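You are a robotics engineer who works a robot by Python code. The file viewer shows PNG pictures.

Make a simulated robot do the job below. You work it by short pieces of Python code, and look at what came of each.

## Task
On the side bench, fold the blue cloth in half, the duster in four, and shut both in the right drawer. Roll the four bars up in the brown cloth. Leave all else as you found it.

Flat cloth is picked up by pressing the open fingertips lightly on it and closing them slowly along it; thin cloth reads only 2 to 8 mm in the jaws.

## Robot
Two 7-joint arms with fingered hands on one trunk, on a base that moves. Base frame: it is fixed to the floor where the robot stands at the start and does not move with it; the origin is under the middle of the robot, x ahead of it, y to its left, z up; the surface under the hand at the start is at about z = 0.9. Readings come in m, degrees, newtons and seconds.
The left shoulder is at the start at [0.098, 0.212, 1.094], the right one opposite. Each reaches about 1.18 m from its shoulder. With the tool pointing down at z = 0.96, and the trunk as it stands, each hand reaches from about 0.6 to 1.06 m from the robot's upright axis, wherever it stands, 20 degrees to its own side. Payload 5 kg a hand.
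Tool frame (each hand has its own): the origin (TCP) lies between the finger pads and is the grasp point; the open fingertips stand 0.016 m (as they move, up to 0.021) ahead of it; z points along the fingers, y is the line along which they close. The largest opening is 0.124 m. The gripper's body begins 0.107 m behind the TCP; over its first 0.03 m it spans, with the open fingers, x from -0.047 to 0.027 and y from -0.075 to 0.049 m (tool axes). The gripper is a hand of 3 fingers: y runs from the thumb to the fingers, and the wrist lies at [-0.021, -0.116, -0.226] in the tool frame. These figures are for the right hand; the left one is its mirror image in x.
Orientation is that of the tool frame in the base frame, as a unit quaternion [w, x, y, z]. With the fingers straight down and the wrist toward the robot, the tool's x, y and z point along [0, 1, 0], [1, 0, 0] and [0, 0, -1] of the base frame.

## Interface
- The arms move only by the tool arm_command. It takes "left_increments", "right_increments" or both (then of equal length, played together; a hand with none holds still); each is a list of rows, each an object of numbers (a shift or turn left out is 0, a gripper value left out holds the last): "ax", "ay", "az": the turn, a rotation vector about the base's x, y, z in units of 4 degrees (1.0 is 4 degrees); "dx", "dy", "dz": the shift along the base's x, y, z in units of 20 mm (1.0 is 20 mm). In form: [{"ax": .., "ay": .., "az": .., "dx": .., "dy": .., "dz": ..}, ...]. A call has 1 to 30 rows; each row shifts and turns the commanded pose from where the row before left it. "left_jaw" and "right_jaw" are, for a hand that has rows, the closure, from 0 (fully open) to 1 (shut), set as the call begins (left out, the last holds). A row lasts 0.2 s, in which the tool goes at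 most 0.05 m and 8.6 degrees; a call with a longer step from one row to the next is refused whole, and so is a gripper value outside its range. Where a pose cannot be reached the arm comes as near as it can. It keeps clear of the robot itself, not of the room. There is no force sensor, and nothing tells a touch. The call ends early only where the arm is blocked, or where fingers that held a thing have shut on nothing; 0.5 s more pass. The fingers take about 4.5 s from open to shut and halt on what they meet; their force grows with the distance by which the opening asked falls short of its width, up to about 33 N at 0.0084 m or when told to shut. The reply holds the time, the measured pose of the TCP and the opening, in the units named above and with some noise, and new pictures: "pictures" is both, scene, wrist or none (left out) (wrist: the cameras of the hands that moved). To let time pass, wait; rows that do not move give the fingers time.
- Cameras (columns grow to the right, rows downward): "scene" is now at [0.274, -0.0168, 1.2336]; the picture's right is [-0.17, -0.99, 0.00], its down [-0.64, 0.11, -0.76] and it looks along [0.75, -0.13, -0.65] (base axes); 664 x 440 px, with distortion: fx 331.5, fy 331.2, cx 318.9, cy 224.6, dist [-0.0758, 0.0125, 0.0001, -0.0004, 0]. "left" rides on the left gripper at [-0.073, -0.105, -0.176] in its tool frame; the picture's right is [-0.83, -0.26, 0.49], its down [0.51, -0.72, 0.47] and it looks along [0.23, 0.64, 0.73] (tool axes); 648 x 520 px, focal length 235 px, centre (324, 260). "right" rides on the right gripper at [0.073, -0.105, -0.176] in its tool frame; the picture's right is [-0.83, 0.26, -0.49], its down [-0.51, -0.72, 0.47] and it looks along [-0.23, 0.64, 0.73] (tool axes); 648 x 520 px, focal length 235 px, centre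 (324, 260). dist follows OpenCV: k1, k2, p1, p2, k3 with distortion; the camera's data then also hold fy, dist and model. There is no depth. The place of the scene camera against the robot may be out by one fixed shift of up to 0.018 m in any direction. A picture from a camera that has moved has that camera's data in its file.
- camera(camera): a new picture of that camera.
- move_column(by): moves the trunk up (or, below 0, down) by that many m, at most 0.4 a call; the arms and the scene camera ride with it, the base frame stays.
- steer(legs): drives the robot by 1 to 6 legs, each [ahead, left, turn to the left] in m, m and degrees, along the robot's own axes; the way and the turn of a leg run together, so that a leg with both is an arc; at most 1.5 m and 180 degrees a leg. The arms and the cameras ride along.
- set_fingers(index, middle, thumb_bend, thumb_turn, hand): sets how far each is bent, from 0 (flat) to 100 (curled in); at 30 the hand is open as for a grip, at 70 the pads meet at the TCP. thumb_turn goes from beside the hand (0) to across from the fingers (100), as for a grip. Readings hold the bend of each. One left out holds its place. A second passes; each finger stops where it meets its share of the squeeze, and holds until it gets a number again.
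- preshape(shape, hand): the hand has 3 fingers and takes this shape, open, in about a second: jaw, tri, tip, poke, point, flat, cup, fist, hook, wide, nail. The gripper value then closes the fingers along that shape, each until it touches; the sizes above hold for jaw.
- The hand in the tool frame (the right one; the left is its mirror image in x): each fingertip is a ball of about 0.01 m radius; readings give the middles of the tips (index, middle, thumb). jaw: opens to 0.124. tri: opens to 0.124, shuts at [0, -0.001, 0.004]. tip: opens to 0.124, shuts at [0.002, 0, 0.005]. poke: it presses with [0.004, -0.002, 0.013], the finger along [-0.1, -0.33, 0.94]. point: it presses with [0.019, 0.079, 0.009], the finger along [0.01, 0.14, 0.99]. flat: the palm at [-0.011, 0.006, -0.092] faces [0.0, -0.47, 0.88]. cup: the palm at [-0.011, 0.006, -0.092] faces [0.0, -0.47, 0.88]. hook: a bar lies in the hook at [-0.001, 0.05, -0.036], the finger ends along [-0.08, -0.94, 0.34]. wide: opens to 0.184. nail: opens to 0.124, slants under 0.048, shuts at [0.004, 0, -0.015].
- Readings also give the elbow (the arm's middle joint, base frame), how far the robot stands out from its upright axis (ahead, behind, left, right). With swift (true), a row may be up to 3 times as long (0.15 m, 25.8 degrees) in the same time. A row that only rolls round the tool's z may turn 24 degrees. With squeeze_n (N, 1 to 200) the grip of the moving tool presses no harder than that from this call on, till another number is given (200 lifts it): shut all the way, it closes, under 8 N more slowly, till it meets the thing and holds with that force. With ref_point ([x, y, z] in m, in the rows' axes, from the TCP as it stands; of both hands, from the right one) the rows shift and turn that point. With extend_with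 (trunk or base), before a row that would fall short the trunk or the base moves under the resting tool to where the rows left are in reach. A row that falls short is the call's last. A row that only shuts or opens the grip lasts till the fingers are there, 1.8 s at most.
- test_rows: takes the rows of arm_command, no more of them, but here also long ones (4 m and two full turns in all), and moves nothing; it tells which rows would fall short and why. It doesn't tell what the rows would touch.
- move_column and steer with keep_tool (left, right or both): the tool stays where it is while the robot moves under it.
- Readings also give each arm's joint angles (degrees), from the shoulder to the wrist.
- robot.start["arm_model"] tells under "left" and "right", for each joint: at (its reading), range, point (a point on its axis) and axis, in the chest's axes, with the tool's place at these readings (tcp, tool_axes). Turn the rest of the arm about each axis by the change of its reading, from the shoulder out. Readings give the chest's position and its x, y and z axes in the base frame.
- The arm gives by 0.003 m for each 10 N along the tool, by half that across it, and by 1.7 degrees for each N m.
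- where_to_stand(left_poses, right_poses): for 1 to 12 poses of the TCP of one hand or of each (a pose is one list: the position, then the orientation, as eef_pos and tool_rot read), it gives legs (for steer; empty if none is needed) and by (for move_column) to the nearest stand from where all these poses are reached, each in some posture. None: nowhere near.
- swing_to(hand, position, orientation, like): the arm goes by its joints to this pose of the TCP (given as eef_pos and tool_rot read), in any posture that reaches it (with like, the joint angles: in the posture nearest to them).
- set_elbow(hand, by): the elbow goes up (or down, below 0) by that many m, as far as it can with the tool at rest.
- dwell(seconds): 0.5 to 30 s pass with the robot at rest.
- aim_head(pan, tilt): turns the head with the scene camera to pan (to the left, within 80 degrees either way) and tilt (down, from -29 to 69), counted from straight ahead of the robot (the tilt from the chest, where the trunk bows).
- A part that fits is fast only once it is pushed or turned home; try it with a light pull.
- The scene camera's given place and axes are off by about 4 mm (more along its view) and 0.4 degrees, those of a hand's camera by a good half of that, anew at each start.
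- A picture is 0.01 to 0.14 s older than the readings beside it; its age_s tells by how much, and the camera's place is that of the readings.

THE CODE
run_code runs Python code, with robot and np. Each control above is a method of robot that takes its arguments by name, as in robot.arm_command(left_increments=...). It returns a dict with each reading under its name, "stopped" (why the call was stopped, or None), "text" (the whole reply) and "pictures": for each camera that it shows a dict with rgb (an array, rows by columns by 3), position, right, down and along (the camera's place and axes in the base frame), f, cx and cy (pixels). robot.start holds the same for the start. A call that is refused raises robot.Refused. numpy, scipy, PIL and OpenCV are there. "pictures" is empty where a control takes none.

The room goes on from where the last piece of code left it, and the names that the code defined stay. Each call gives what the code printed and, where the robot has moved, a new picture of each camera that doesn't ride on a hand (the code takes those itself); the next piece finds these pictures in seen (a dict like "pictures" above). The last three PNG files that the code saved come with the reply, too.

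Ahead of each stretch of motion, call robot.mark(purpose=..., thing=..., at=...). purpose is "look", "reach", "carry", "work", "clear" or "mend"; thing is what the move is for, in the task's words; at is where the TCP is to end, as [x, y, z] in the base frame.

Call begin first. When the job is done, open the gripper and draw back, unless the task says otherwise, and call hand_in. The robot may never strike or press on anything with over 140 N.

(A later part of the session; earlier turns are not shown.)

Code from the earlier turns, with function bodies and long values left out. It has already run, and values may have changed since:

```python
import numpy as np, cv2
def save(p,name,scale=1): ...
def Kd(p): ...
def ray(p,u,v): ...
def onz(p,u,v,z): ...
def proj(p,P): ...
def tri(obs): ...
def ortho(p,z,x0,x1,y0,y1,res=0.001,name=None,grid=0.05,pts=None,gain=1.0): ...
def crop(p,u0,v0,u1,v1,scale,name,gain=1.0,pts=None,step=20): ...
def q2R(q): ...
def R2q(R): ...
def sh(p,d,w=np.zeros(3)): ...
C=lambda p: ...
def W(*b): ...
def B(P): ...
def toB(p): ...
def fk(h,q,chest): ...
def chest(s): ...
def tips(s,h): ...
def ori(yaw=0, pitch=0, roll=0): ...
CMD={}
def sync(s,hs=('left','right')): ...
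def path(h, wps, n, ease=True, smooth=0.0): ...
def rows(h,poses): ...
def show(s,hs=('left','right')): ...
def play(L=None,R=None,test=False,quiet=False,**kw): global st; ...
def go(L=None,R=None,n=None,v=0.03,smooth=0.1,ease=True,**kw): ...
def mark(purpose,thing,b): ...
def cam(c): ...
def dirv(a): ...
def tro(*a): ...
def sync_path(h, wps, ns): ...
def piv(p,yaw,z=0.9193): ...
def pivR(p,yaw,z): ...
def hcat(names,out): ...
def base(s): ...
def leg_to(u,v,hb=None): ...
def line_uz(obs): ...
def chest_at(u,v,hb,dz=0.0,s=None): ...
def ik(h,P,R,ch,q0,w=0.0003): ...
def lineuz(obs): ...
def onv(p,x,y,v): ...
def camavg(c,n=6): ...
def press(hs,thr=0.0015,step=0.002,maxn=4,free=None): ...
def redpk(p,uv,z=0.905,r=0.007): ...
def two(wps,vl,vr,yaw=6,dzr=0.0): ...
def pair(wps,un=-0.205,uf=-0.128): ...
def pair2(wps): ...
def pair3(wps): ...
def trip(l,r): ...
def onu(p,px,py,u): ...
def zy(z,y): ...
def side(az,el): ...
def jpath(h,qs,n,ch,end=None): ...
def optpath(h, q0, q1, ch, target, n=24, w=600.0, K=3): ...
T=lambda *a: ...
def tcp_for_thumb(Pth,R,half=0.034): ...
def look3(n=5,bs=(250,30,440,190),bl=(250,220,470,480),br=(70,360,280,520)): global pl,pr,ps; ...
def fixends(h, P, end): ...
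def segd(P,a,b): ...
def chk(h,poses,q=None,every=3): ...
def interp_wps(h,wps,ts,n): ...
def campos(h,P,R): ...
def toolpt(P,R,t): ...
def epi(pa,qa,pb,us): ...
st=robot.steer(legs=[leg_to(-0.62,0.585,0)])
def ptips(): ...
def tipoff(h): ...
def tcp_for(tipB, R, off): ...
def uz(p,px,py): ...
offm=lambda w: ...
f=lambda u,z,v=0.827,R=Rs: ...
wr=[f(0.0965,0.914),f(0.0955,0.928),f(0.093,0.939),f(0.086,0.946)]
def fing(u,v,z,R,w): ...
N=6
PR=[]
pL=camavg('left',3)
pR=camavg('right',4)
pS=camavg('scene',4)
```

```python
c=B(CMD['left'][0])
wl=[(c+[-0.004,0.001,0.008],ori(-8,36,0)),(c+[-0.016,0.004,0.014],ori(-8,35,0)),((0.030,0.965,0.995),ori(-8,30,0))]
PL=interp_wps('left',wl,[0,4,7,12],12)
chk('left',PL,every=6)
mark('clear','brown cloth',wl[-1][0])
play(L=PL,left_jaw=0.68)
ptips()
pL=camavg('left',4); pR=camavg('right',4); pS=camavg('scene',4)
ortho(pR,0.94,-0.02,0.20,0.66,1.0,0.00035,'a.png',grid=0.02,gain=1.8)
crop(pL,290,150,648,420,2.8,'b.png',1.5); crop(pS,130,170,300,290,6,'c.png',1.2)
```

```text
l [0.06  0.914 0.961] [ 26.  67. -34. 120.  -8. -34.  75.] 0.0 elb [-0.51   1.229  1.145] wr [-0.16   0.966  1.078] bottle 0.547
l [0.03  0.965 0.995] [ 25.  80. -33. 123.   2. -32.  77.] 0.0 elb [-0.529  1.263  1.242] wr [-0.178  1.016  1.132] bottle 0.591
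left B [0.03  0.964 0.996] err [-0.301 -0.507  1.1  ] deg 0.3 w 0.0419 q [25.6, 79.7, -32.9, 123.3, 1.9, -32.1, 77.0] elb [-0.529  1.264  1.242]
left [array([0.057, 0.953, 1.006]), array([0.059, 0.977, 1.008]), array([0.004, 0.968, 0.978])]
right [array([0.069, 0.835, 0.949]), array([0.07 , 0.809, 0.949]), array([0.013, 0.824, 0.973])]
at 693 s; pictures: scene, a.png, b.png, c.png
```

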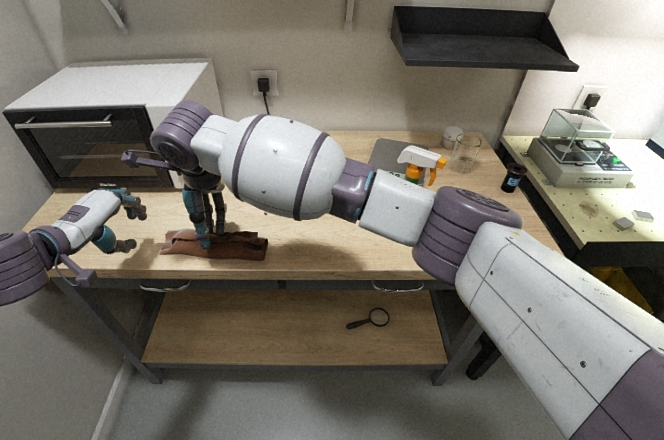

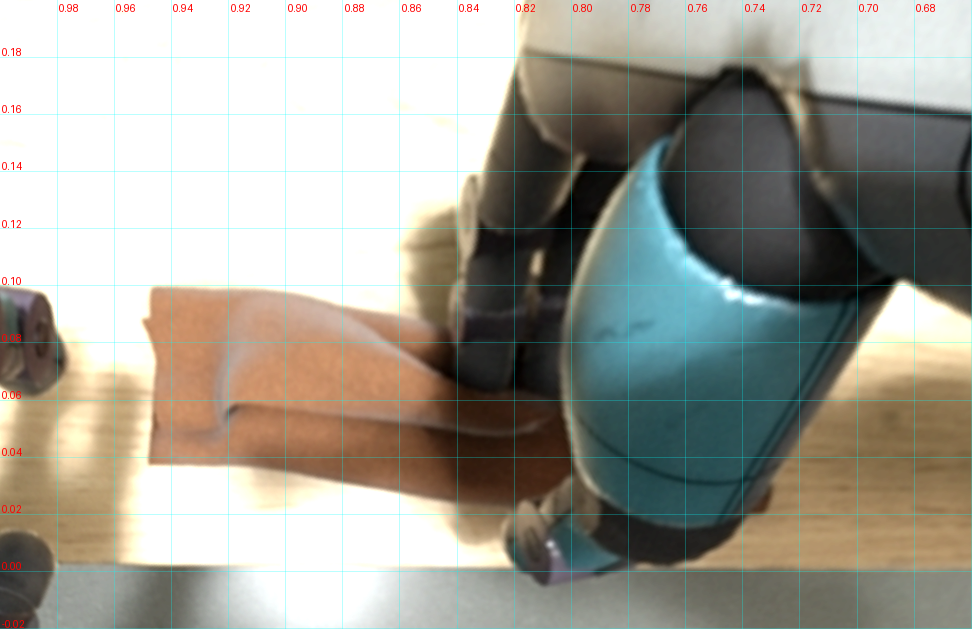

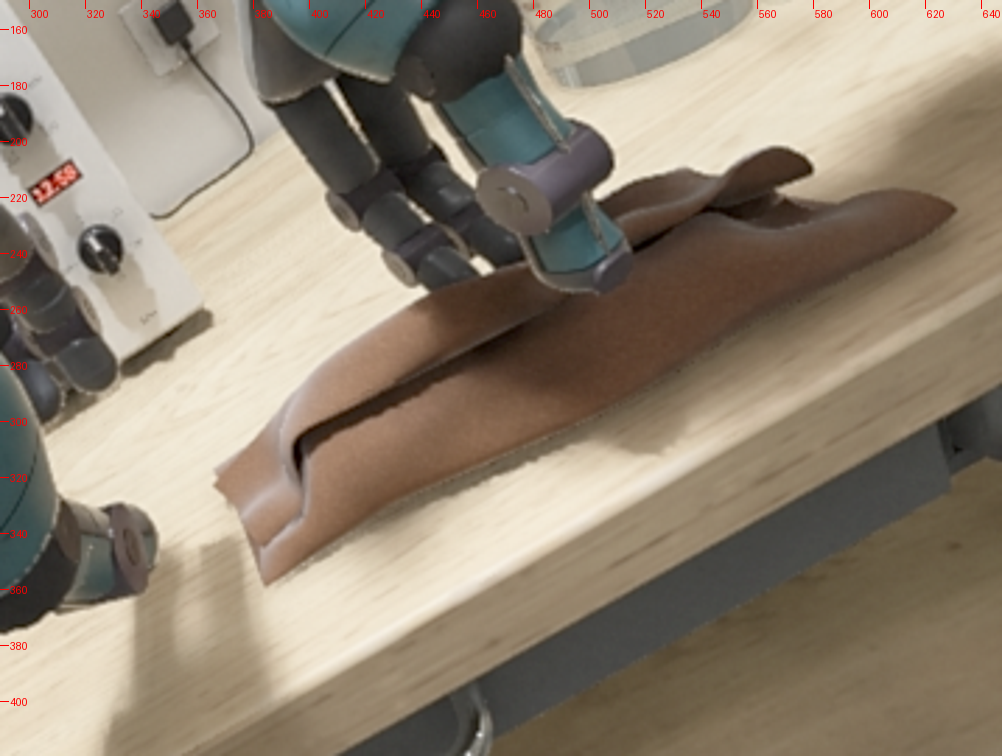

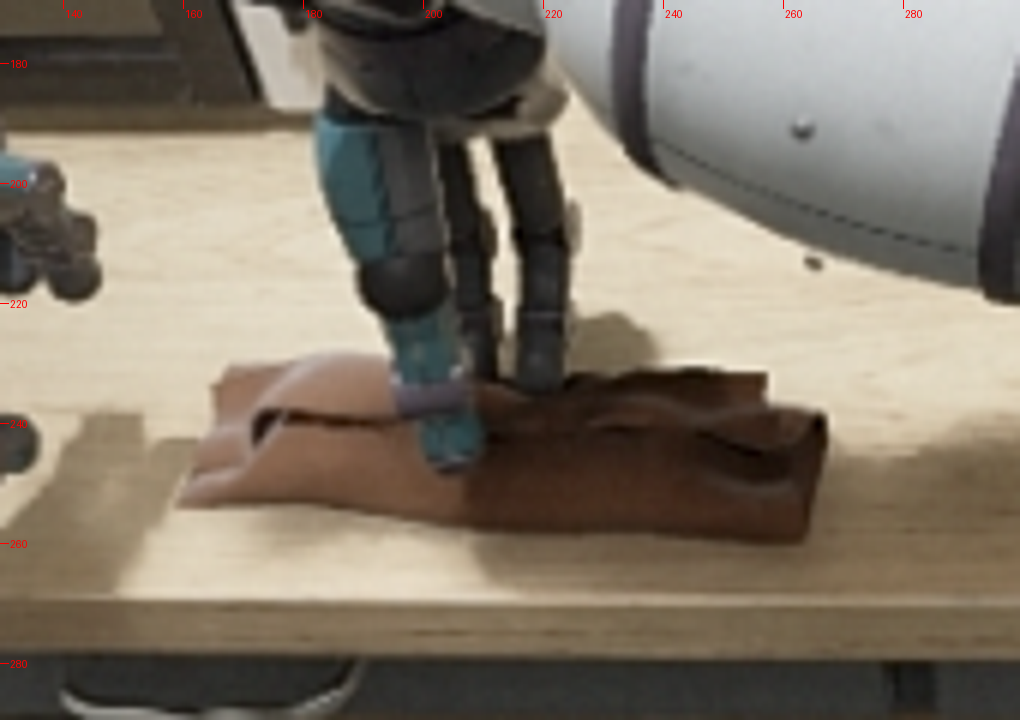

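```python
Rp=ori(2,-22,1); Rq=ori(2,-16,1)
wr=[fing(0.056,0.823,0.9455,Rp,0.04),fing(0.041,0.823,0.943,ori(2,-19,1),0.04),fing(0.027,0.823,0.937,Rq,0.04)]
PR=interp_wps('right',wr,[0,4,8,12],12)
mark('work','brown cloth',wr[-1][0])
play(R=PR)
ptips()
def look3(z=0.94):
    global pL,pR,pS
    pL=camavg('left',4); pR=camavg('right',4); pS=camavg('scene',4)
    ortho(pR,z,-0.04,0.18,0.66,1.0,0.00035,'a.png',grid=0.02,gain=1.8)
    crop(pL,290,150,648,420,2.8,'b.png',1.5); crop(pS,130,170,300,290,6,'c.png',1.2)
look3()
```

```text
right B [-0.001  0.825  0.95 ] err [-3.113 -0.761  1.367] deg 0.3 w 0.0388 q [78.9, 4.3, -76.7, 91.3, 42.7, -95.1, 76.8] elb [-0.149  0.37   1.133]
left [array([0.057, 0.953, 1.006]), array([0.06 , 0.976, 1.007]), array([0.004, 0.968, 0.978])]
right [array([0.026, 0.835, 0.937]), array([0.027, 0.81 , 0.937]), array([-0.032,  0.824,  0.955])]
at 696 s; pictures: scene, a.png, b.png, c.png
```

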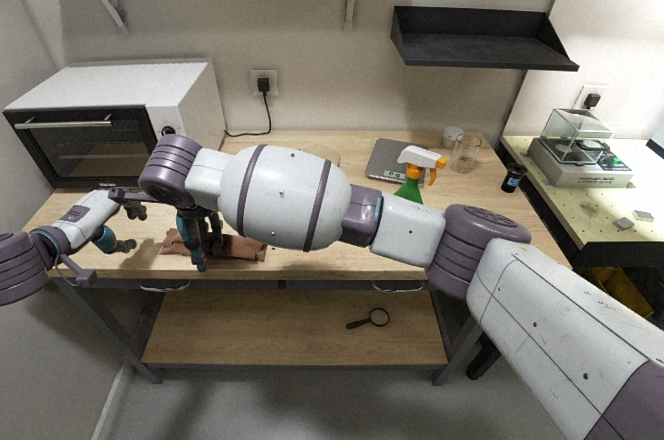

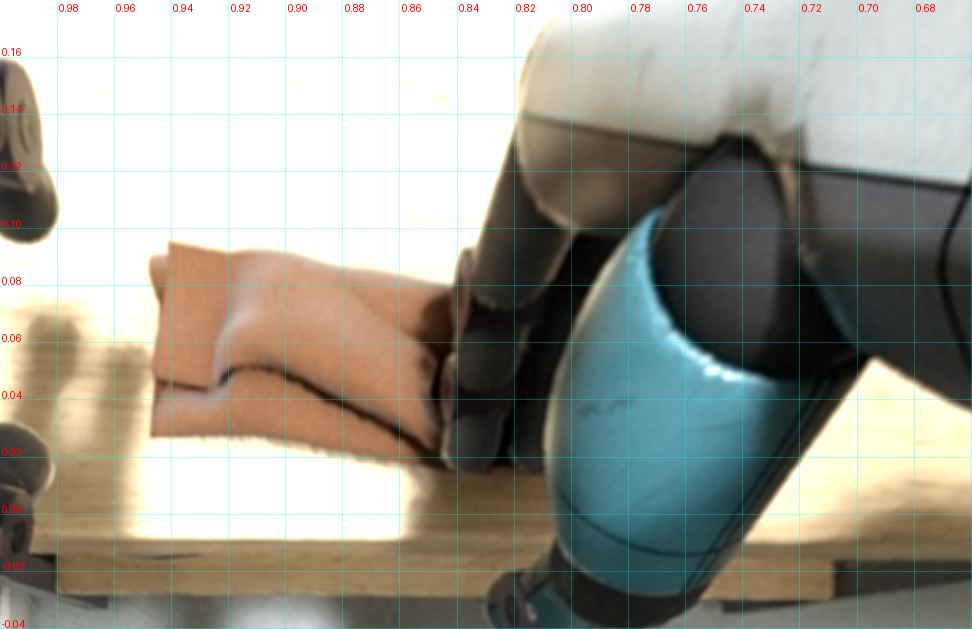

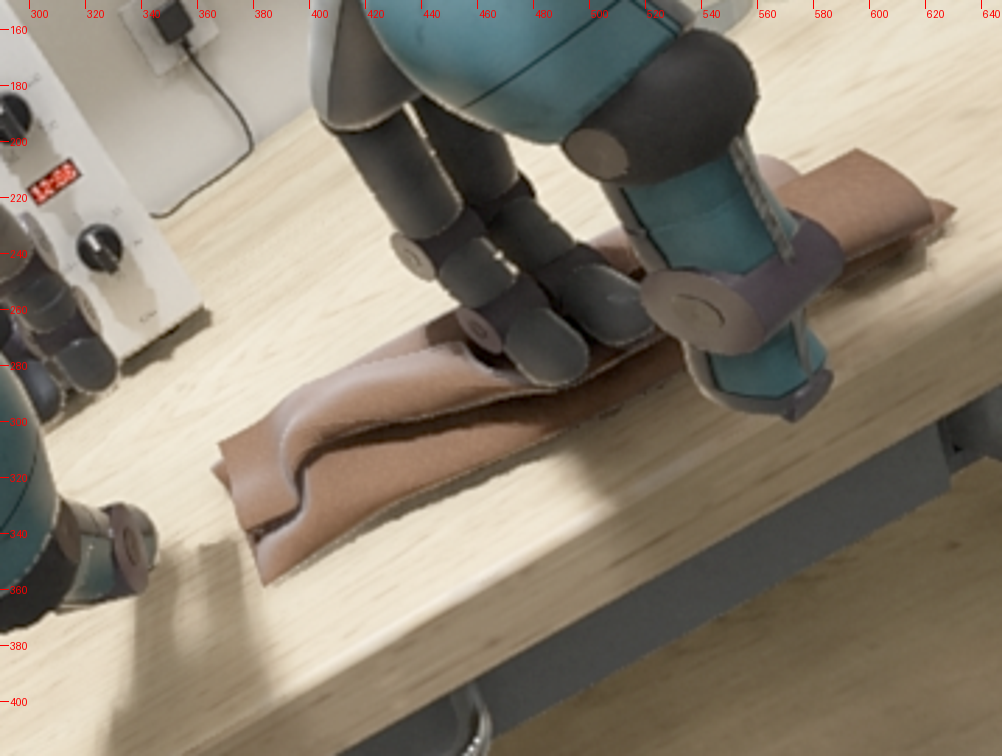

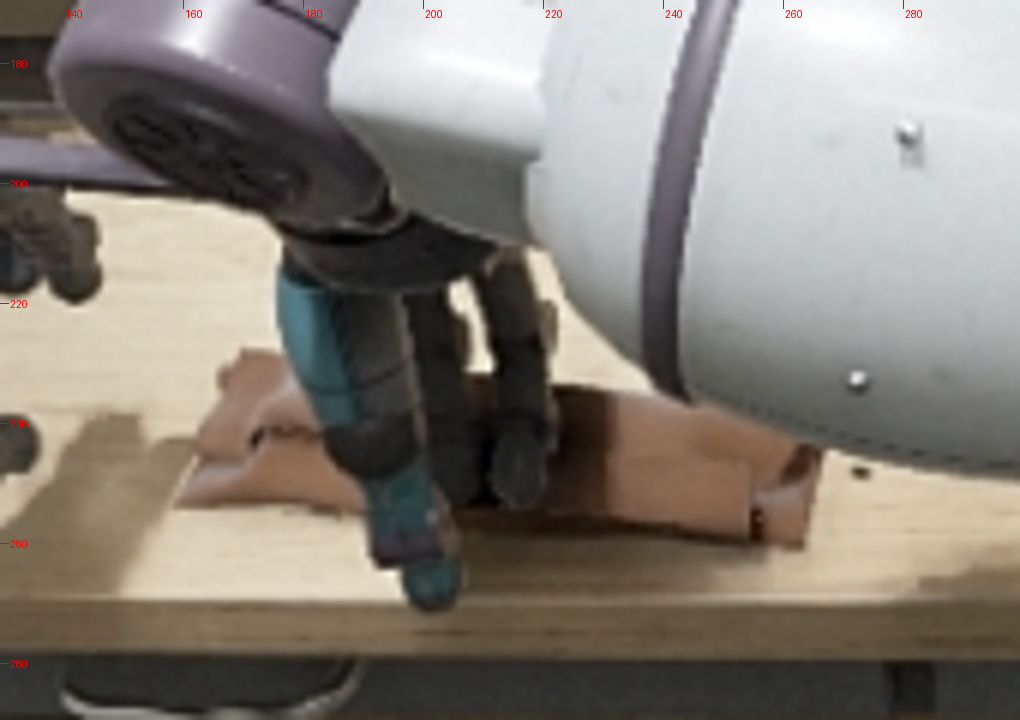

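```python
wr=[fing(0.016,0.823,0.929,ori(2,-13,1),0.04),fing(0.008,0.823,0.918,ori(2,-10,1),0.04)]
PR=interp_wps('right',wr,[0,4,8],8)
play(R=PR)
ptips()
look3(0.93)
```

```text
right B [-0.021  0.825  0.928] err [-3.096 -0.579  1.607] deg 0.3 w 0.0386 q [77.5, 5.5, -80.8, 96.6, 35.8, -94.3, 81.9] elb [-0.154  0.36   1.12 ]
left [array([0.057, 0.953, 1.006]), array([0.06 , 0.976, 1.007]), array([0.004, 0.968, 0.978])]
right [array([0.008, 0.835, 0.919]), array([0.008, 0.81 , 0.918]), array([-0.052,  0.824,  0.93 ])]
at 698 s; pictures: scene, a.png, b.png, c.png
```

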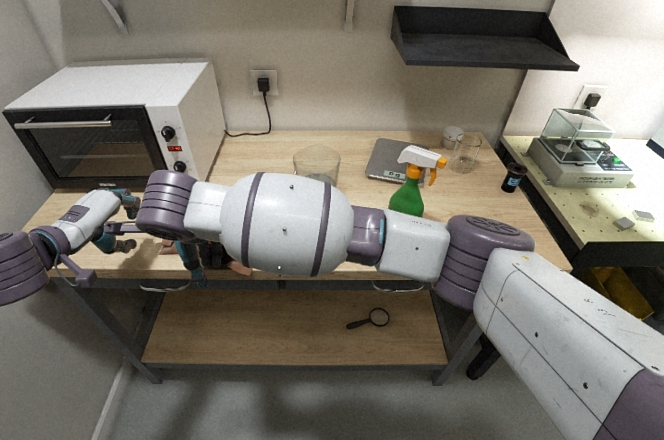

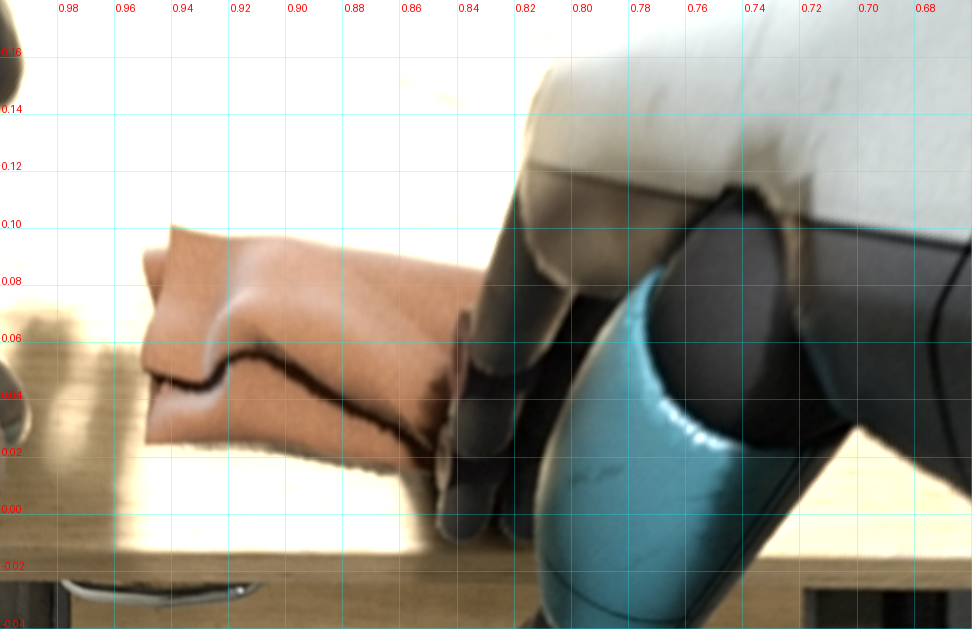

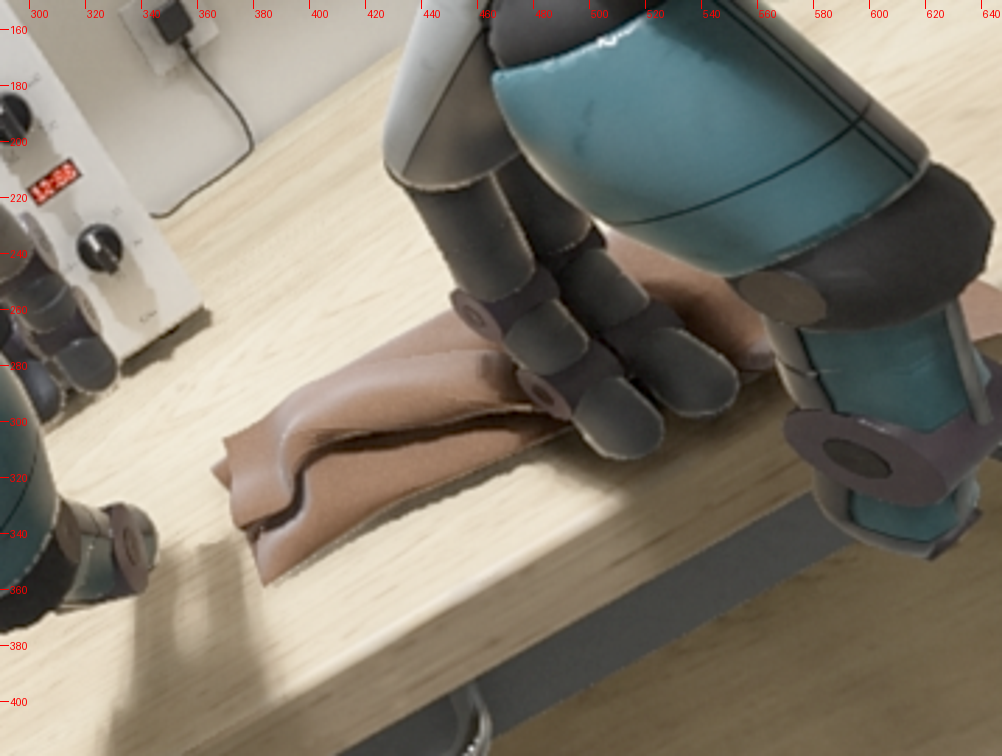

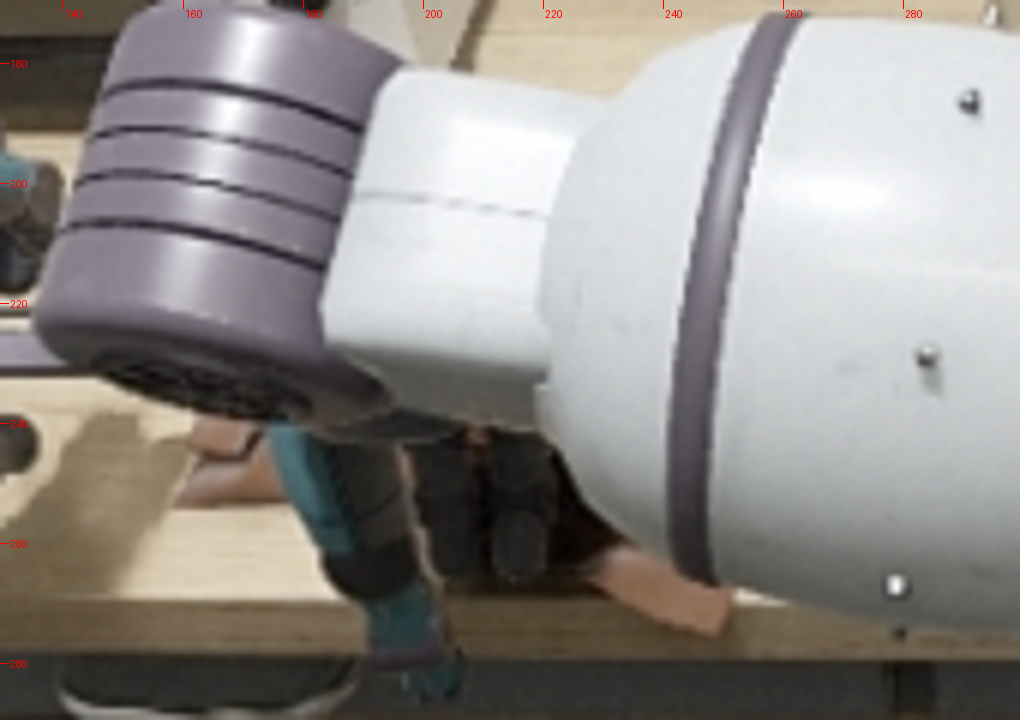

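```python
print('corner',T((pL,369.5,306),(pR,*proj(pR,(0.101,0.940,0.93)))))
offL=lambda w: np.array([0.0035,0.010+w/2,0.005])
def fingL(u,v,z,R,w): return (tcp_for((u,v,z),R,offL(w))+[0.0005,0.0008,-0.0006],R)
cr=B(CMD['right'][0]); cl=B(CMD['left'][0])
wr=[(cr+[-0.012,-0.002,0.012],ori(3,-9,1)),((-0.03,0.775,0.975),ori(8,0,1)),((-0.015,0.745,0.995),ori(10,4,1)),((-0.015,0.745,0.995),ori(10,4,1))]
PR=interp_wps('right',wr,[0,2,6,9,14],14)
Rl=ori(-8,-26,-1)
wl=[(cl+[0.003,0.0,0.003],ori(-8,28,0)),((0.075,0.945,1.005),ori(-8,0,0)),fingL(0.132,0.912,0.968,Rl,0.056)]
PL=interp_wps('left',wl,[0,3,9,14],14)
print([round(float(np.linalg.norm(campos('left',B(a[0]),a[1])-campos('right',B(b[0]),b[1]))),3) for a,b in zip(PL,PR)])
chk('left',PL,every=5); chk('right',PR,every=7)
mark('reach','brown cloth',wl[-1][0])
play(L=PL,R=PR,left_jaw=0.55)
ptips()
pL=camavg('left',4); pR=camavg('right',4); pS=camavg('scene',4)
ortho(pL,0.93,-0.04,0.18,0.66,1.0,0.00035,'a.png',grid=0.02,gain=1.2)
crop(pR,80,110,400,380,3,'b.png',1.7); crop(pS,130,170,300,290,6,'c.png',1.2)
print(pL['position'],pR['position'])
```

```text
corner (array([0.098, 0.936, 0.93 ]), [0.0043, 0.0043])
[0.066, 0.06, 0.063, 0.058, 0.067, 0.086, 0.102, 0.121, 0.141, 0.153, 0.168, 0.186, 0.205, 0.225]
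l [0.047 0.958 1.   ] [ 41.  76. -40. 120.  32. -41.  52.] 0.0 elb [-0.492  1.255  1.228] wr [-0.13   1.005  1.177] bottle 0.581
l [0.08  0.939 1.002] [ 61.  62. -46. 107.  57. -70.  30.] 0.0 elb [-0.384  1.207  1.184] wr [-0.011  0.974  1.237] bottle 0.557
l [0.1   0.914 0.989] [ 71.  49. -51.  91.  65. -90.  24.] 0.0 elb [-0.29   1.141  1.172] wr [0.099 0.94  1.242] bottle 0.527
r [-0.025  0.765  0.982] [ 80.  15. -82. 112.  30. -93.  80.] 0.0 elb [-0.152  0.283  1.145] wr [-0.141  0.722  1.204] bottle 0.246
r [-0.015  0.745  0.995] [ 81.  18. -82. 114.  28. -91.  79.] 0.0 elb [-0.154  0.258  1.153] wr [-0.14   0.697  1.211] bottle 0.249
left B [0.1   0.912 0.99 ] err [-0.363 -1.392  1.294] deg 0.1 w 0.0552 q [71.2, 49.4, -51.1, 90.6, 64.5, -90.6, 24.1] elb [-0.29   1.141  1.172]
right B [-0.018  0.745  0.996] err [-3.43  -0.079  1.   ] deg 0.4 w 0.0386 q [81.4, 17.9, -82.2, 114.4, 28.5, -91.7, 79.6] elb [-0.154  0.258  1.154]
left [array([0.131, 0.901, 0.969]), array([0.134, 0.924, 0.968]), array([0.064, 0.918, 1.005])]
right [array([0.01 , 0.759, 0.993]), array([0.014, 0.735, 0.993]), array([-0.049,  0.74 ,  0.99 ])]
[0.073 0.846 1.195] [-0.145  0.794  1.166]
at 701 s; pictures: scene, a.png, b.png, c.png
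```

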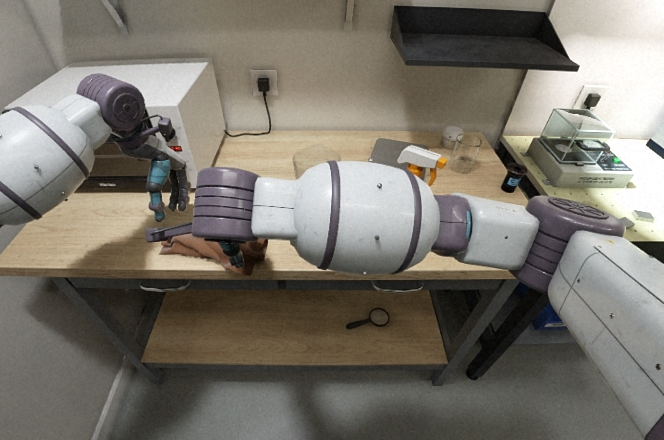

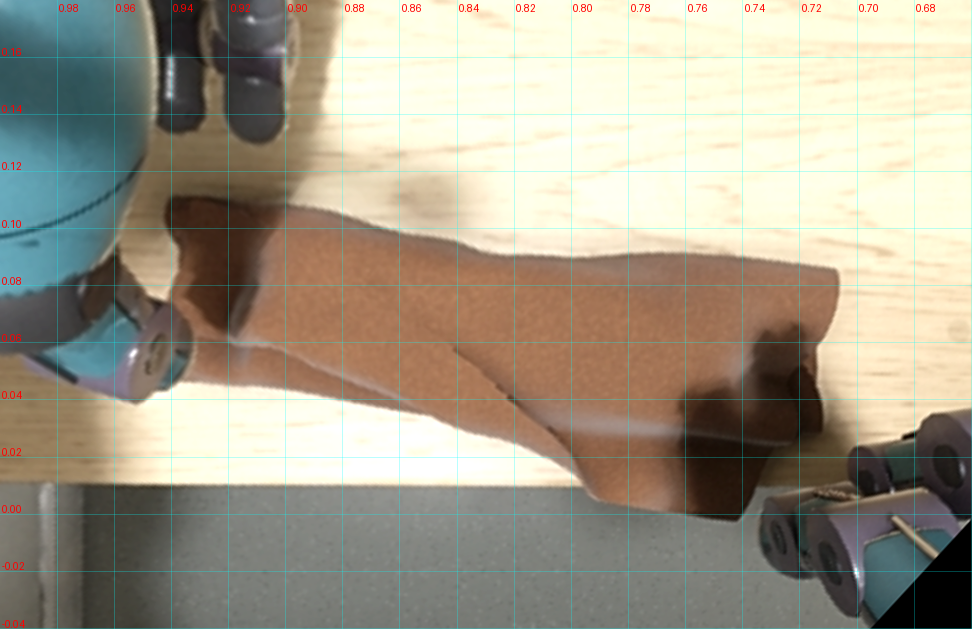

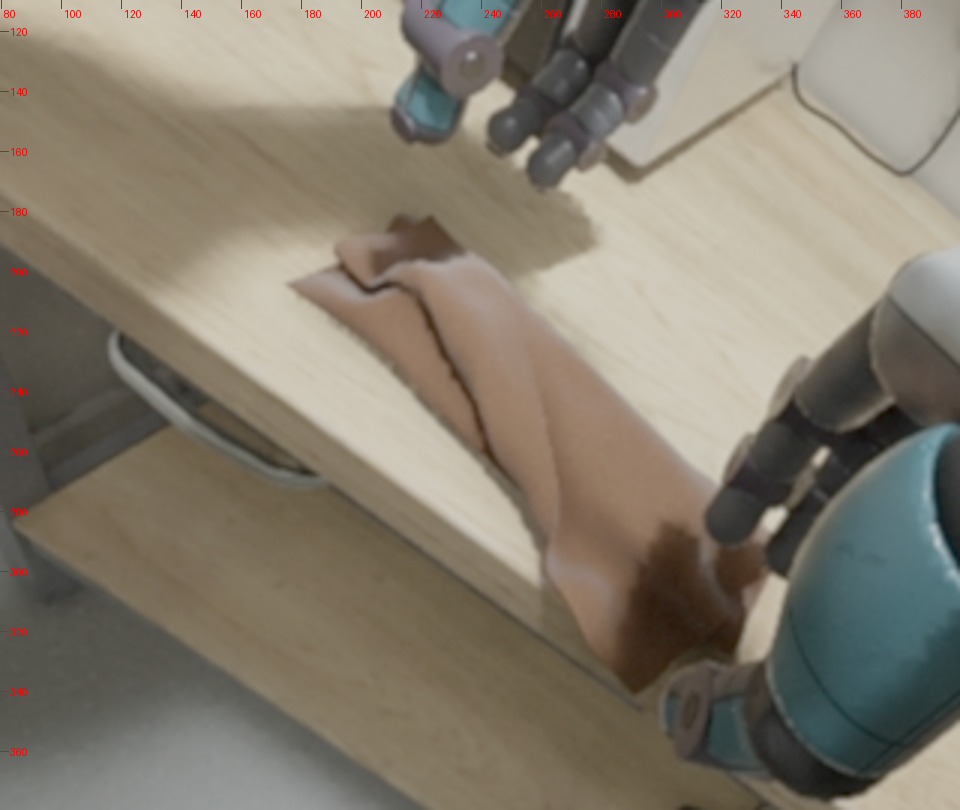

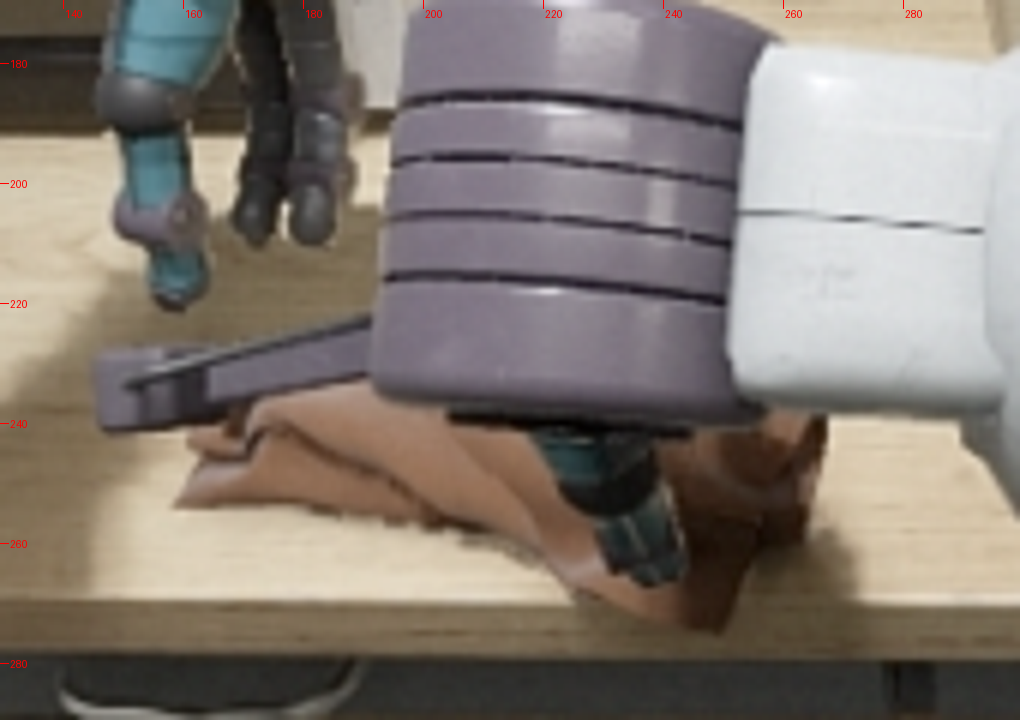

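```python
pL=camavg('left',8); pR=camavg('right',8)
a=proj(pL,(0.11,0.93,0.93)); print(a)
crop(pL,a[0]-40,a[1]-90,a[0]+120,a[1]+70,6,'a.png',1.7,step=10)
crop(pR,170,165,290,285,8,'b.png',2.0,step=10)
```

```text
[322.616 305.246]
Traceback (most recent call last):
  File "code274", line 3, in <module>
    crop(pL,a[0]-40,a[1]-90,a[0]+120,a[1]+70,6,'a.png',1.7,step=10)
    ~~~~^^^^^^^^^^^^^^^^^^^^^^^^^^^^^^^^^^^^^^^^^^^^^^^^^^^^^^^^^^^
TypeError: slice indices must be integers or None or have an __index__ method
at 701 s; pictures: none, as the robot has not moved
```

```python
crop(pL,290,220,470,380,5.5,'a.png',1.7,step=10)
crop(pR,170,165,290,285,8,'b.png',2.0,step=10)
```

```text
at 701 s; pictures: a.png, b.png
```

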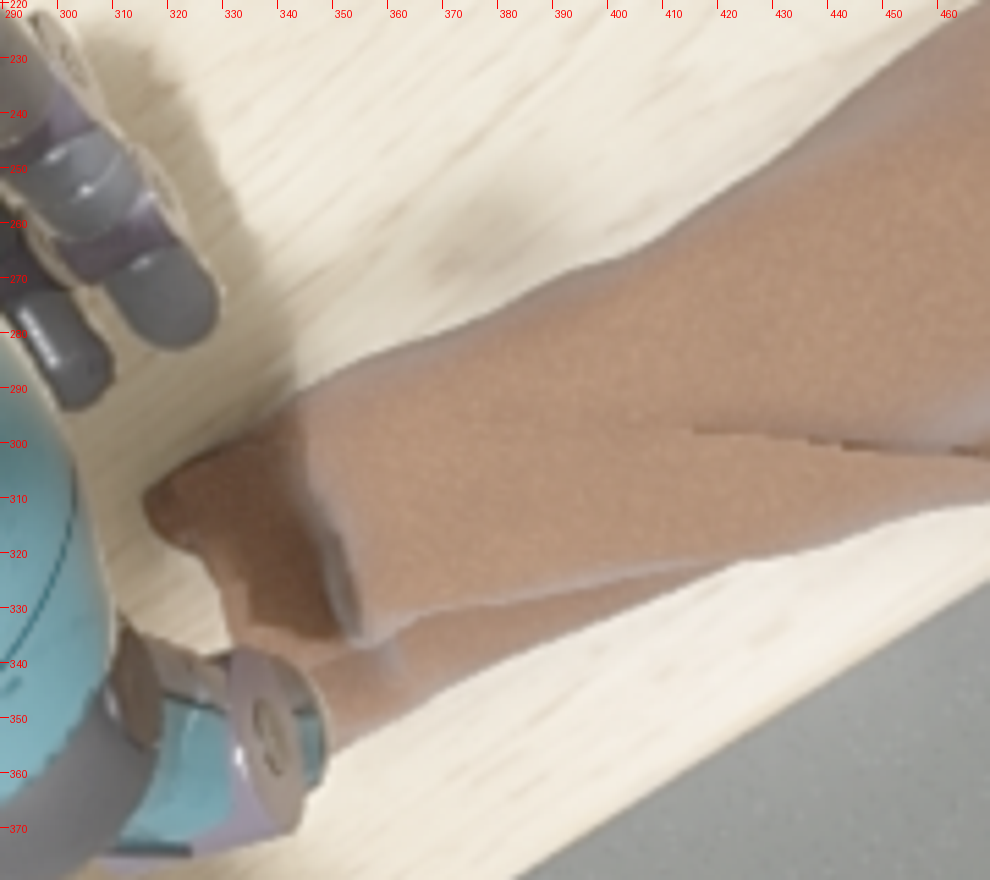

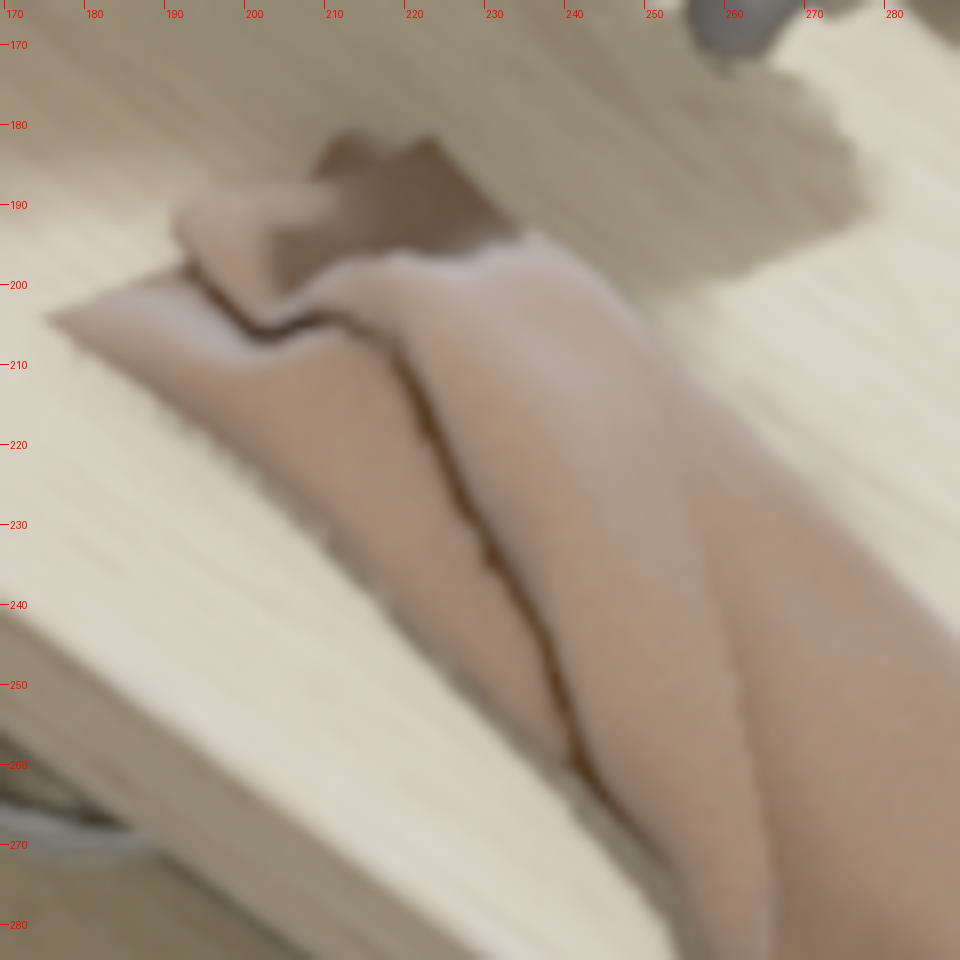

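```python
Rl=ori(-8,-28,0)
fl=lambda u,z,v=0.907,R=Rl,w=0.068: fingL(u,v,z,R,w)
wl=[fl(0.133,0.930),fl(0.126,0.9115),fl(0.111,0.9112),fl(0.110,0.927),fl(0.107,0.938),fl(0.099,0.945)]
PL=interp_wps('left',wl,[0,3,6,10,13,16,18],18)
chk('left',PL,every=6)
mark('work','brown cloth',wl[-1][0])
play(L=PL,left_jaw=0.45)
ptips()
def lookL(z=0.94):
    global pL,pR,pS
    pL=camavg('left',4); pR=camavg('right',4); pS=camavg('scene',4)
    ortho(pL,z,-0.04,0.18,0.66,1.0,0.00035,'a.png',grid=0.02,gain=1.3)
    crop(pR,140,130,360,350,4.2,'b.png',1.8); crop(pS,130,170,300,290,6,'c.png',1.2)
lookL()
```

```text
l [0.09  0.909 0.936] [ 68.  49. -53.  89.  63. -88.  24.] 0.0 elb [-0.295  1.135  1.154] wr [0.096 0.93  1.19 ] bottle 0.525
l [0.074 0.909 0.946] [ 68.  50. -53.  93.  63. -89.  25.] 0.0 elb [-0.304  1.145  1.157] wr [0.081 0.93  1.2  ] bottle 0.526
l [0.063 0.909 0.969] [ 68.  52. -52.  96.  65. -91.  27.] 0.0 elb [-0.309  1.153  1.166] wr [0.069 0.93  1.223] bottle 0.526
left B [0.062 0.909 0.97 ] err [-0.404 -0.24   0.529] deg 0.5 w 0.0659 q [68.3, 51.9, -51.9, 95.7, 64.7, -90.6, 26.6] elb [-0.31   1.154  1.167]
left [array([0.097, 0.896, 0.946]), array([0.101, 0.919, 0.946]), array([0.021, 0.915, 0.988])]
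right [array([0.01 , 0.759, 0.993]), array([0.014, 0.734, 0.993]), array([-0.049,  0.74 ,  0.99 ])]
at 705 s; pictures: scene, a.png, b.png, c.png
```

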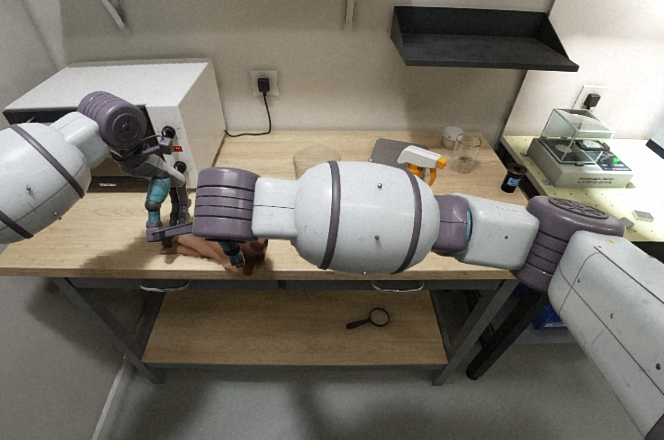

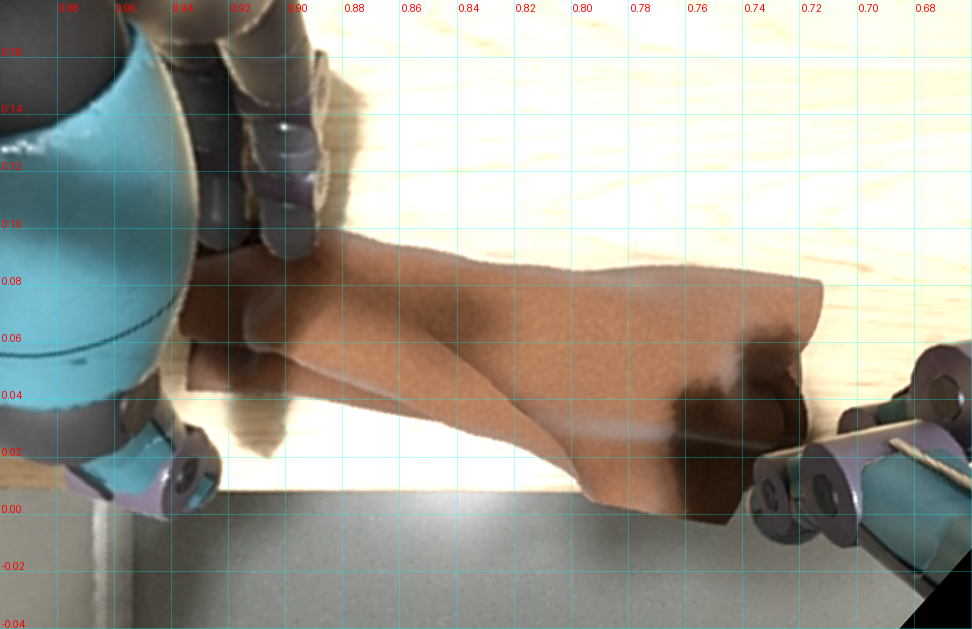

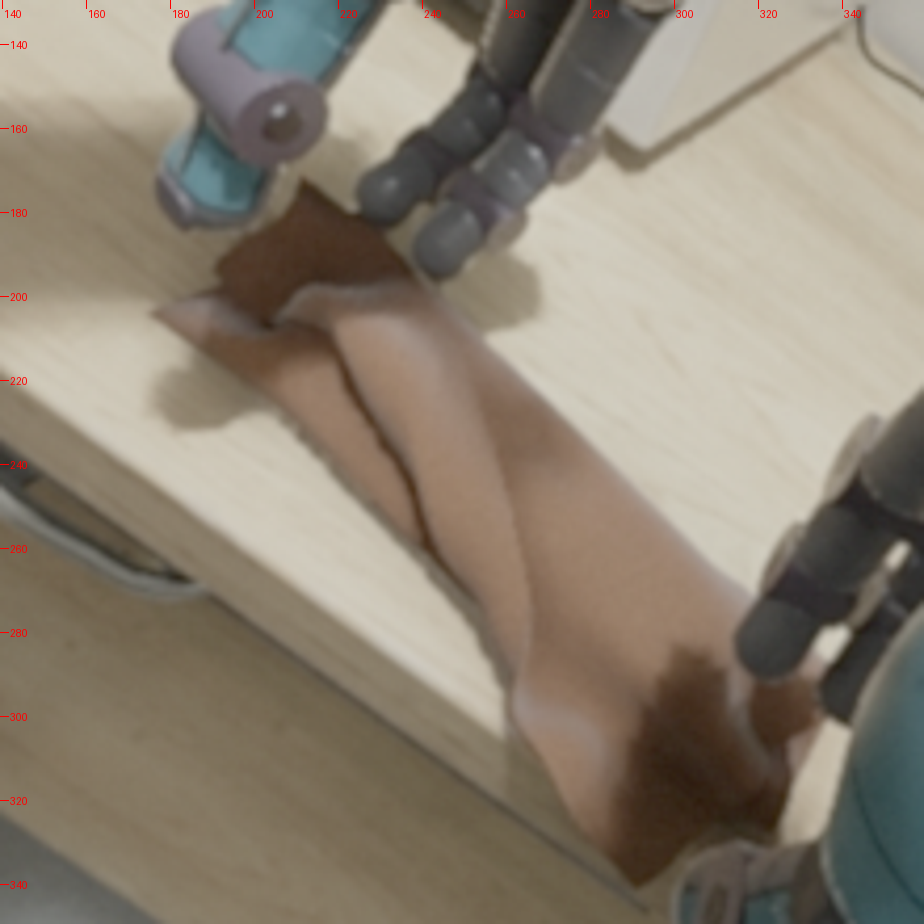

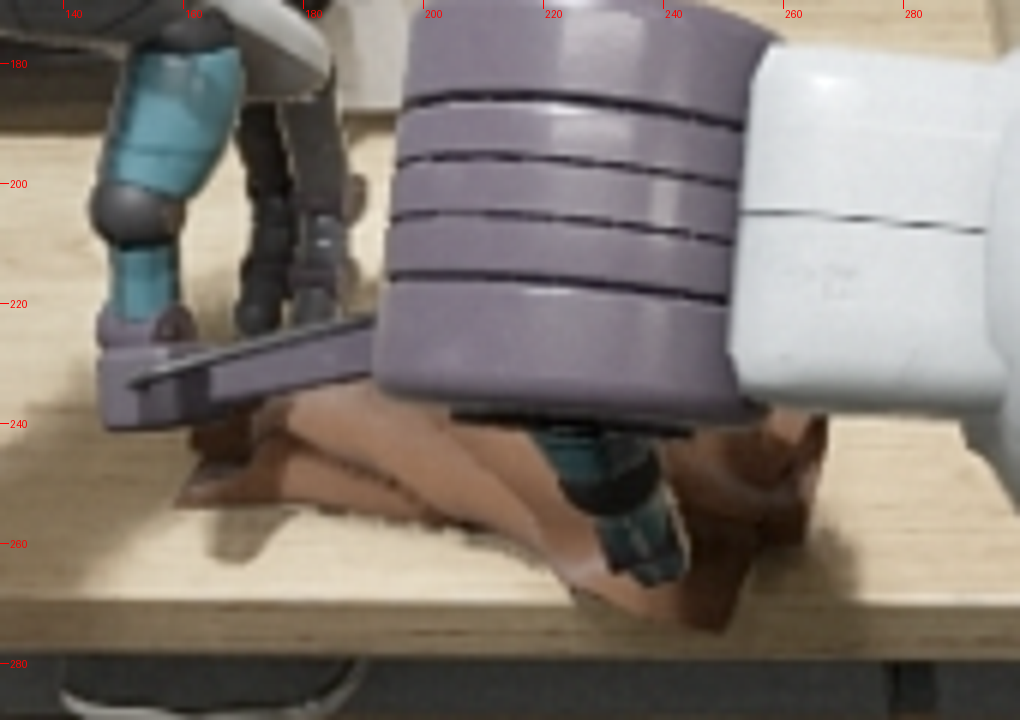

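```python
for v in (0.93,0.94,0.95): print(v,onv(pR,211.7,172.2,v))
for v in (0.915,0.92,0.925): print('hem',v,onv(pR,226,181,v))
print([np.round(proj(pR,B(t)),1) for t in tips(st,'left')])
pR=camavg('right',8); pL=camavg('left',8)
crop(pR,180,150,270,240,10,'a.png',2.6,step=10); crop(pL,290,250,390,350,9,'b.png',2.4,step=10)
```

```text
0.93 [0.061 0.93  0.97 ]
0.94 [0.076 0.94  0.955]
0.95 [0.091 0.95  0.941]
hem 0.915 [0.068 0.915 0.966]
hem 0.92 [0.077 0.92  0.957]
hem 0.925 [0.086 0.925 0.949]
[array([249.1, 193.7]), array([236.3, 181.7]), array([198.9, 180.5])]
at 705 s; pictures: a.png, b.png
```

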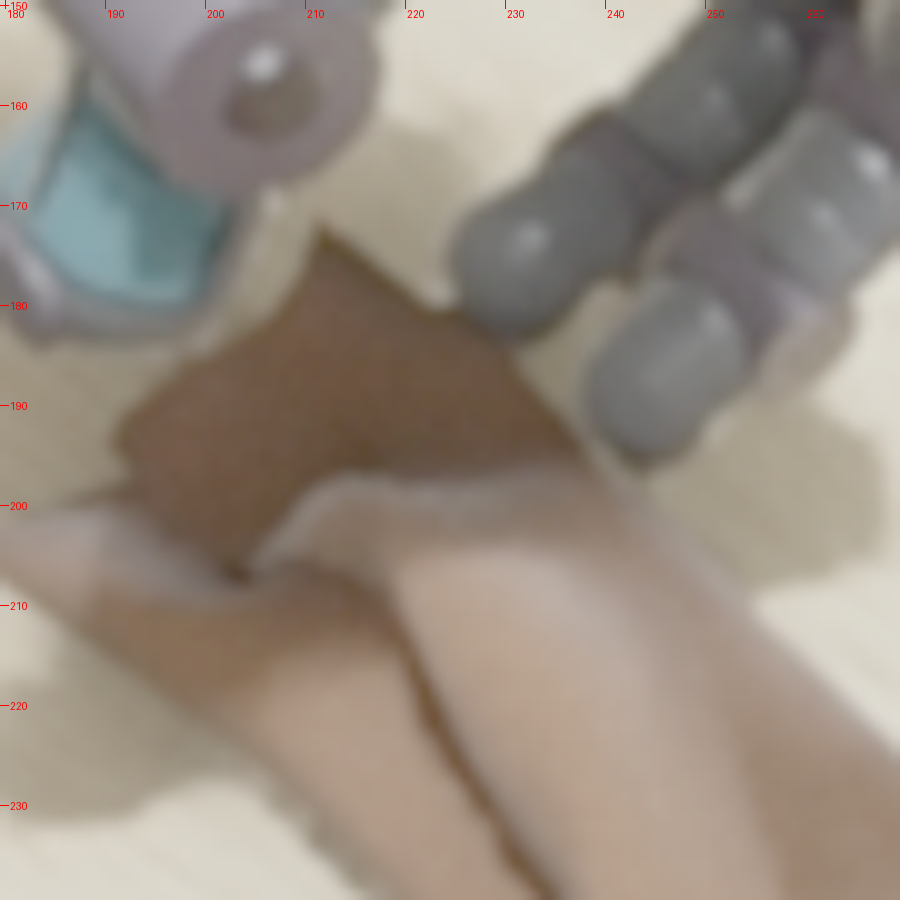

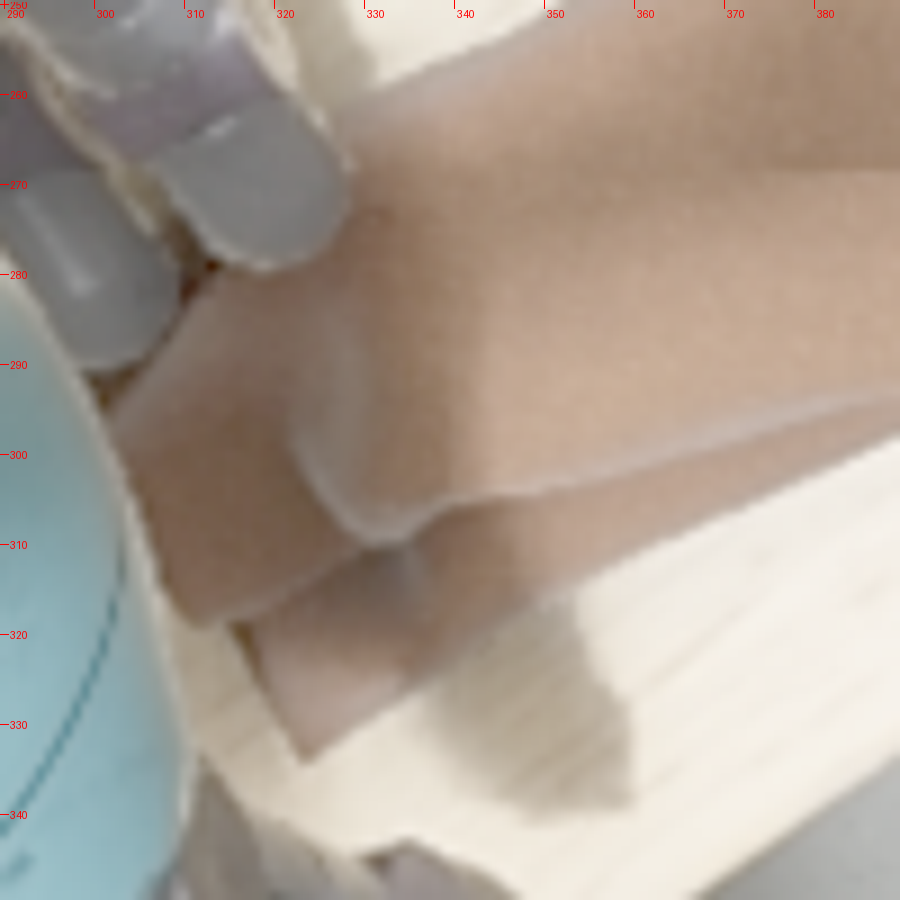

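```python
Rl=ori(-8,-28,0)
pts=[(0.109,0.915,0.943),(0.111,0.929,0.928),(0.100,0.930,0.9265),(0.087,0.930,0.931)]
ts=[0,2,5,8,12]
P0=np.array([0.099,0.907,0.945]); PP=np.array([P0]+[np.array(p) for p in pts])
PL=[]
for k in range(1,13):
    q=[np.interp(k,ts,PP[:,i]) for i in range(3)]
    w=max(0.05,0.066-0.0276*0.2*k)
    p,R=fingL(q[0],q[1],q[2],Rl,w); PL.append((W(*p),R))
mark('reach','brown cloth',B(PL[-1][0]))
play(L=PL,left_jaw=0.6)
ptips()
pL=camavg('left',6); pR=camavg('right',6); pS=camavg('scene',4)
crop(pR,160,140,290,270,7.5,'a.png',2.2,step=10); crop(pL,280,230,420,370,7,'b.png',2.0,step=10); crop(pS,130,170,300,290,6,'c.png',1.2)
```

```text
left B [0.059 0.93  0.952] err [ 0.002 -1.263  0.254] deg 0.4 w 0.0503 q [67.1, 53.6, -52.4, 94.9, 65.1, -88.0, 24.9] elb [-0.323  1.163  1.168]
left [array([0.086, 0.917, 0.931]), array([0.089, 0.942, 0.932]), array([0.025, 0.935, 0.965])]
right [array([0.01 , 0.759, 0.993]), array([0.015, 0.734, 0.993]), array([-0.049,  0.74 ,  0.99 ])]
at 708 s; pictures: scene, a.png, b.png, c.png
```

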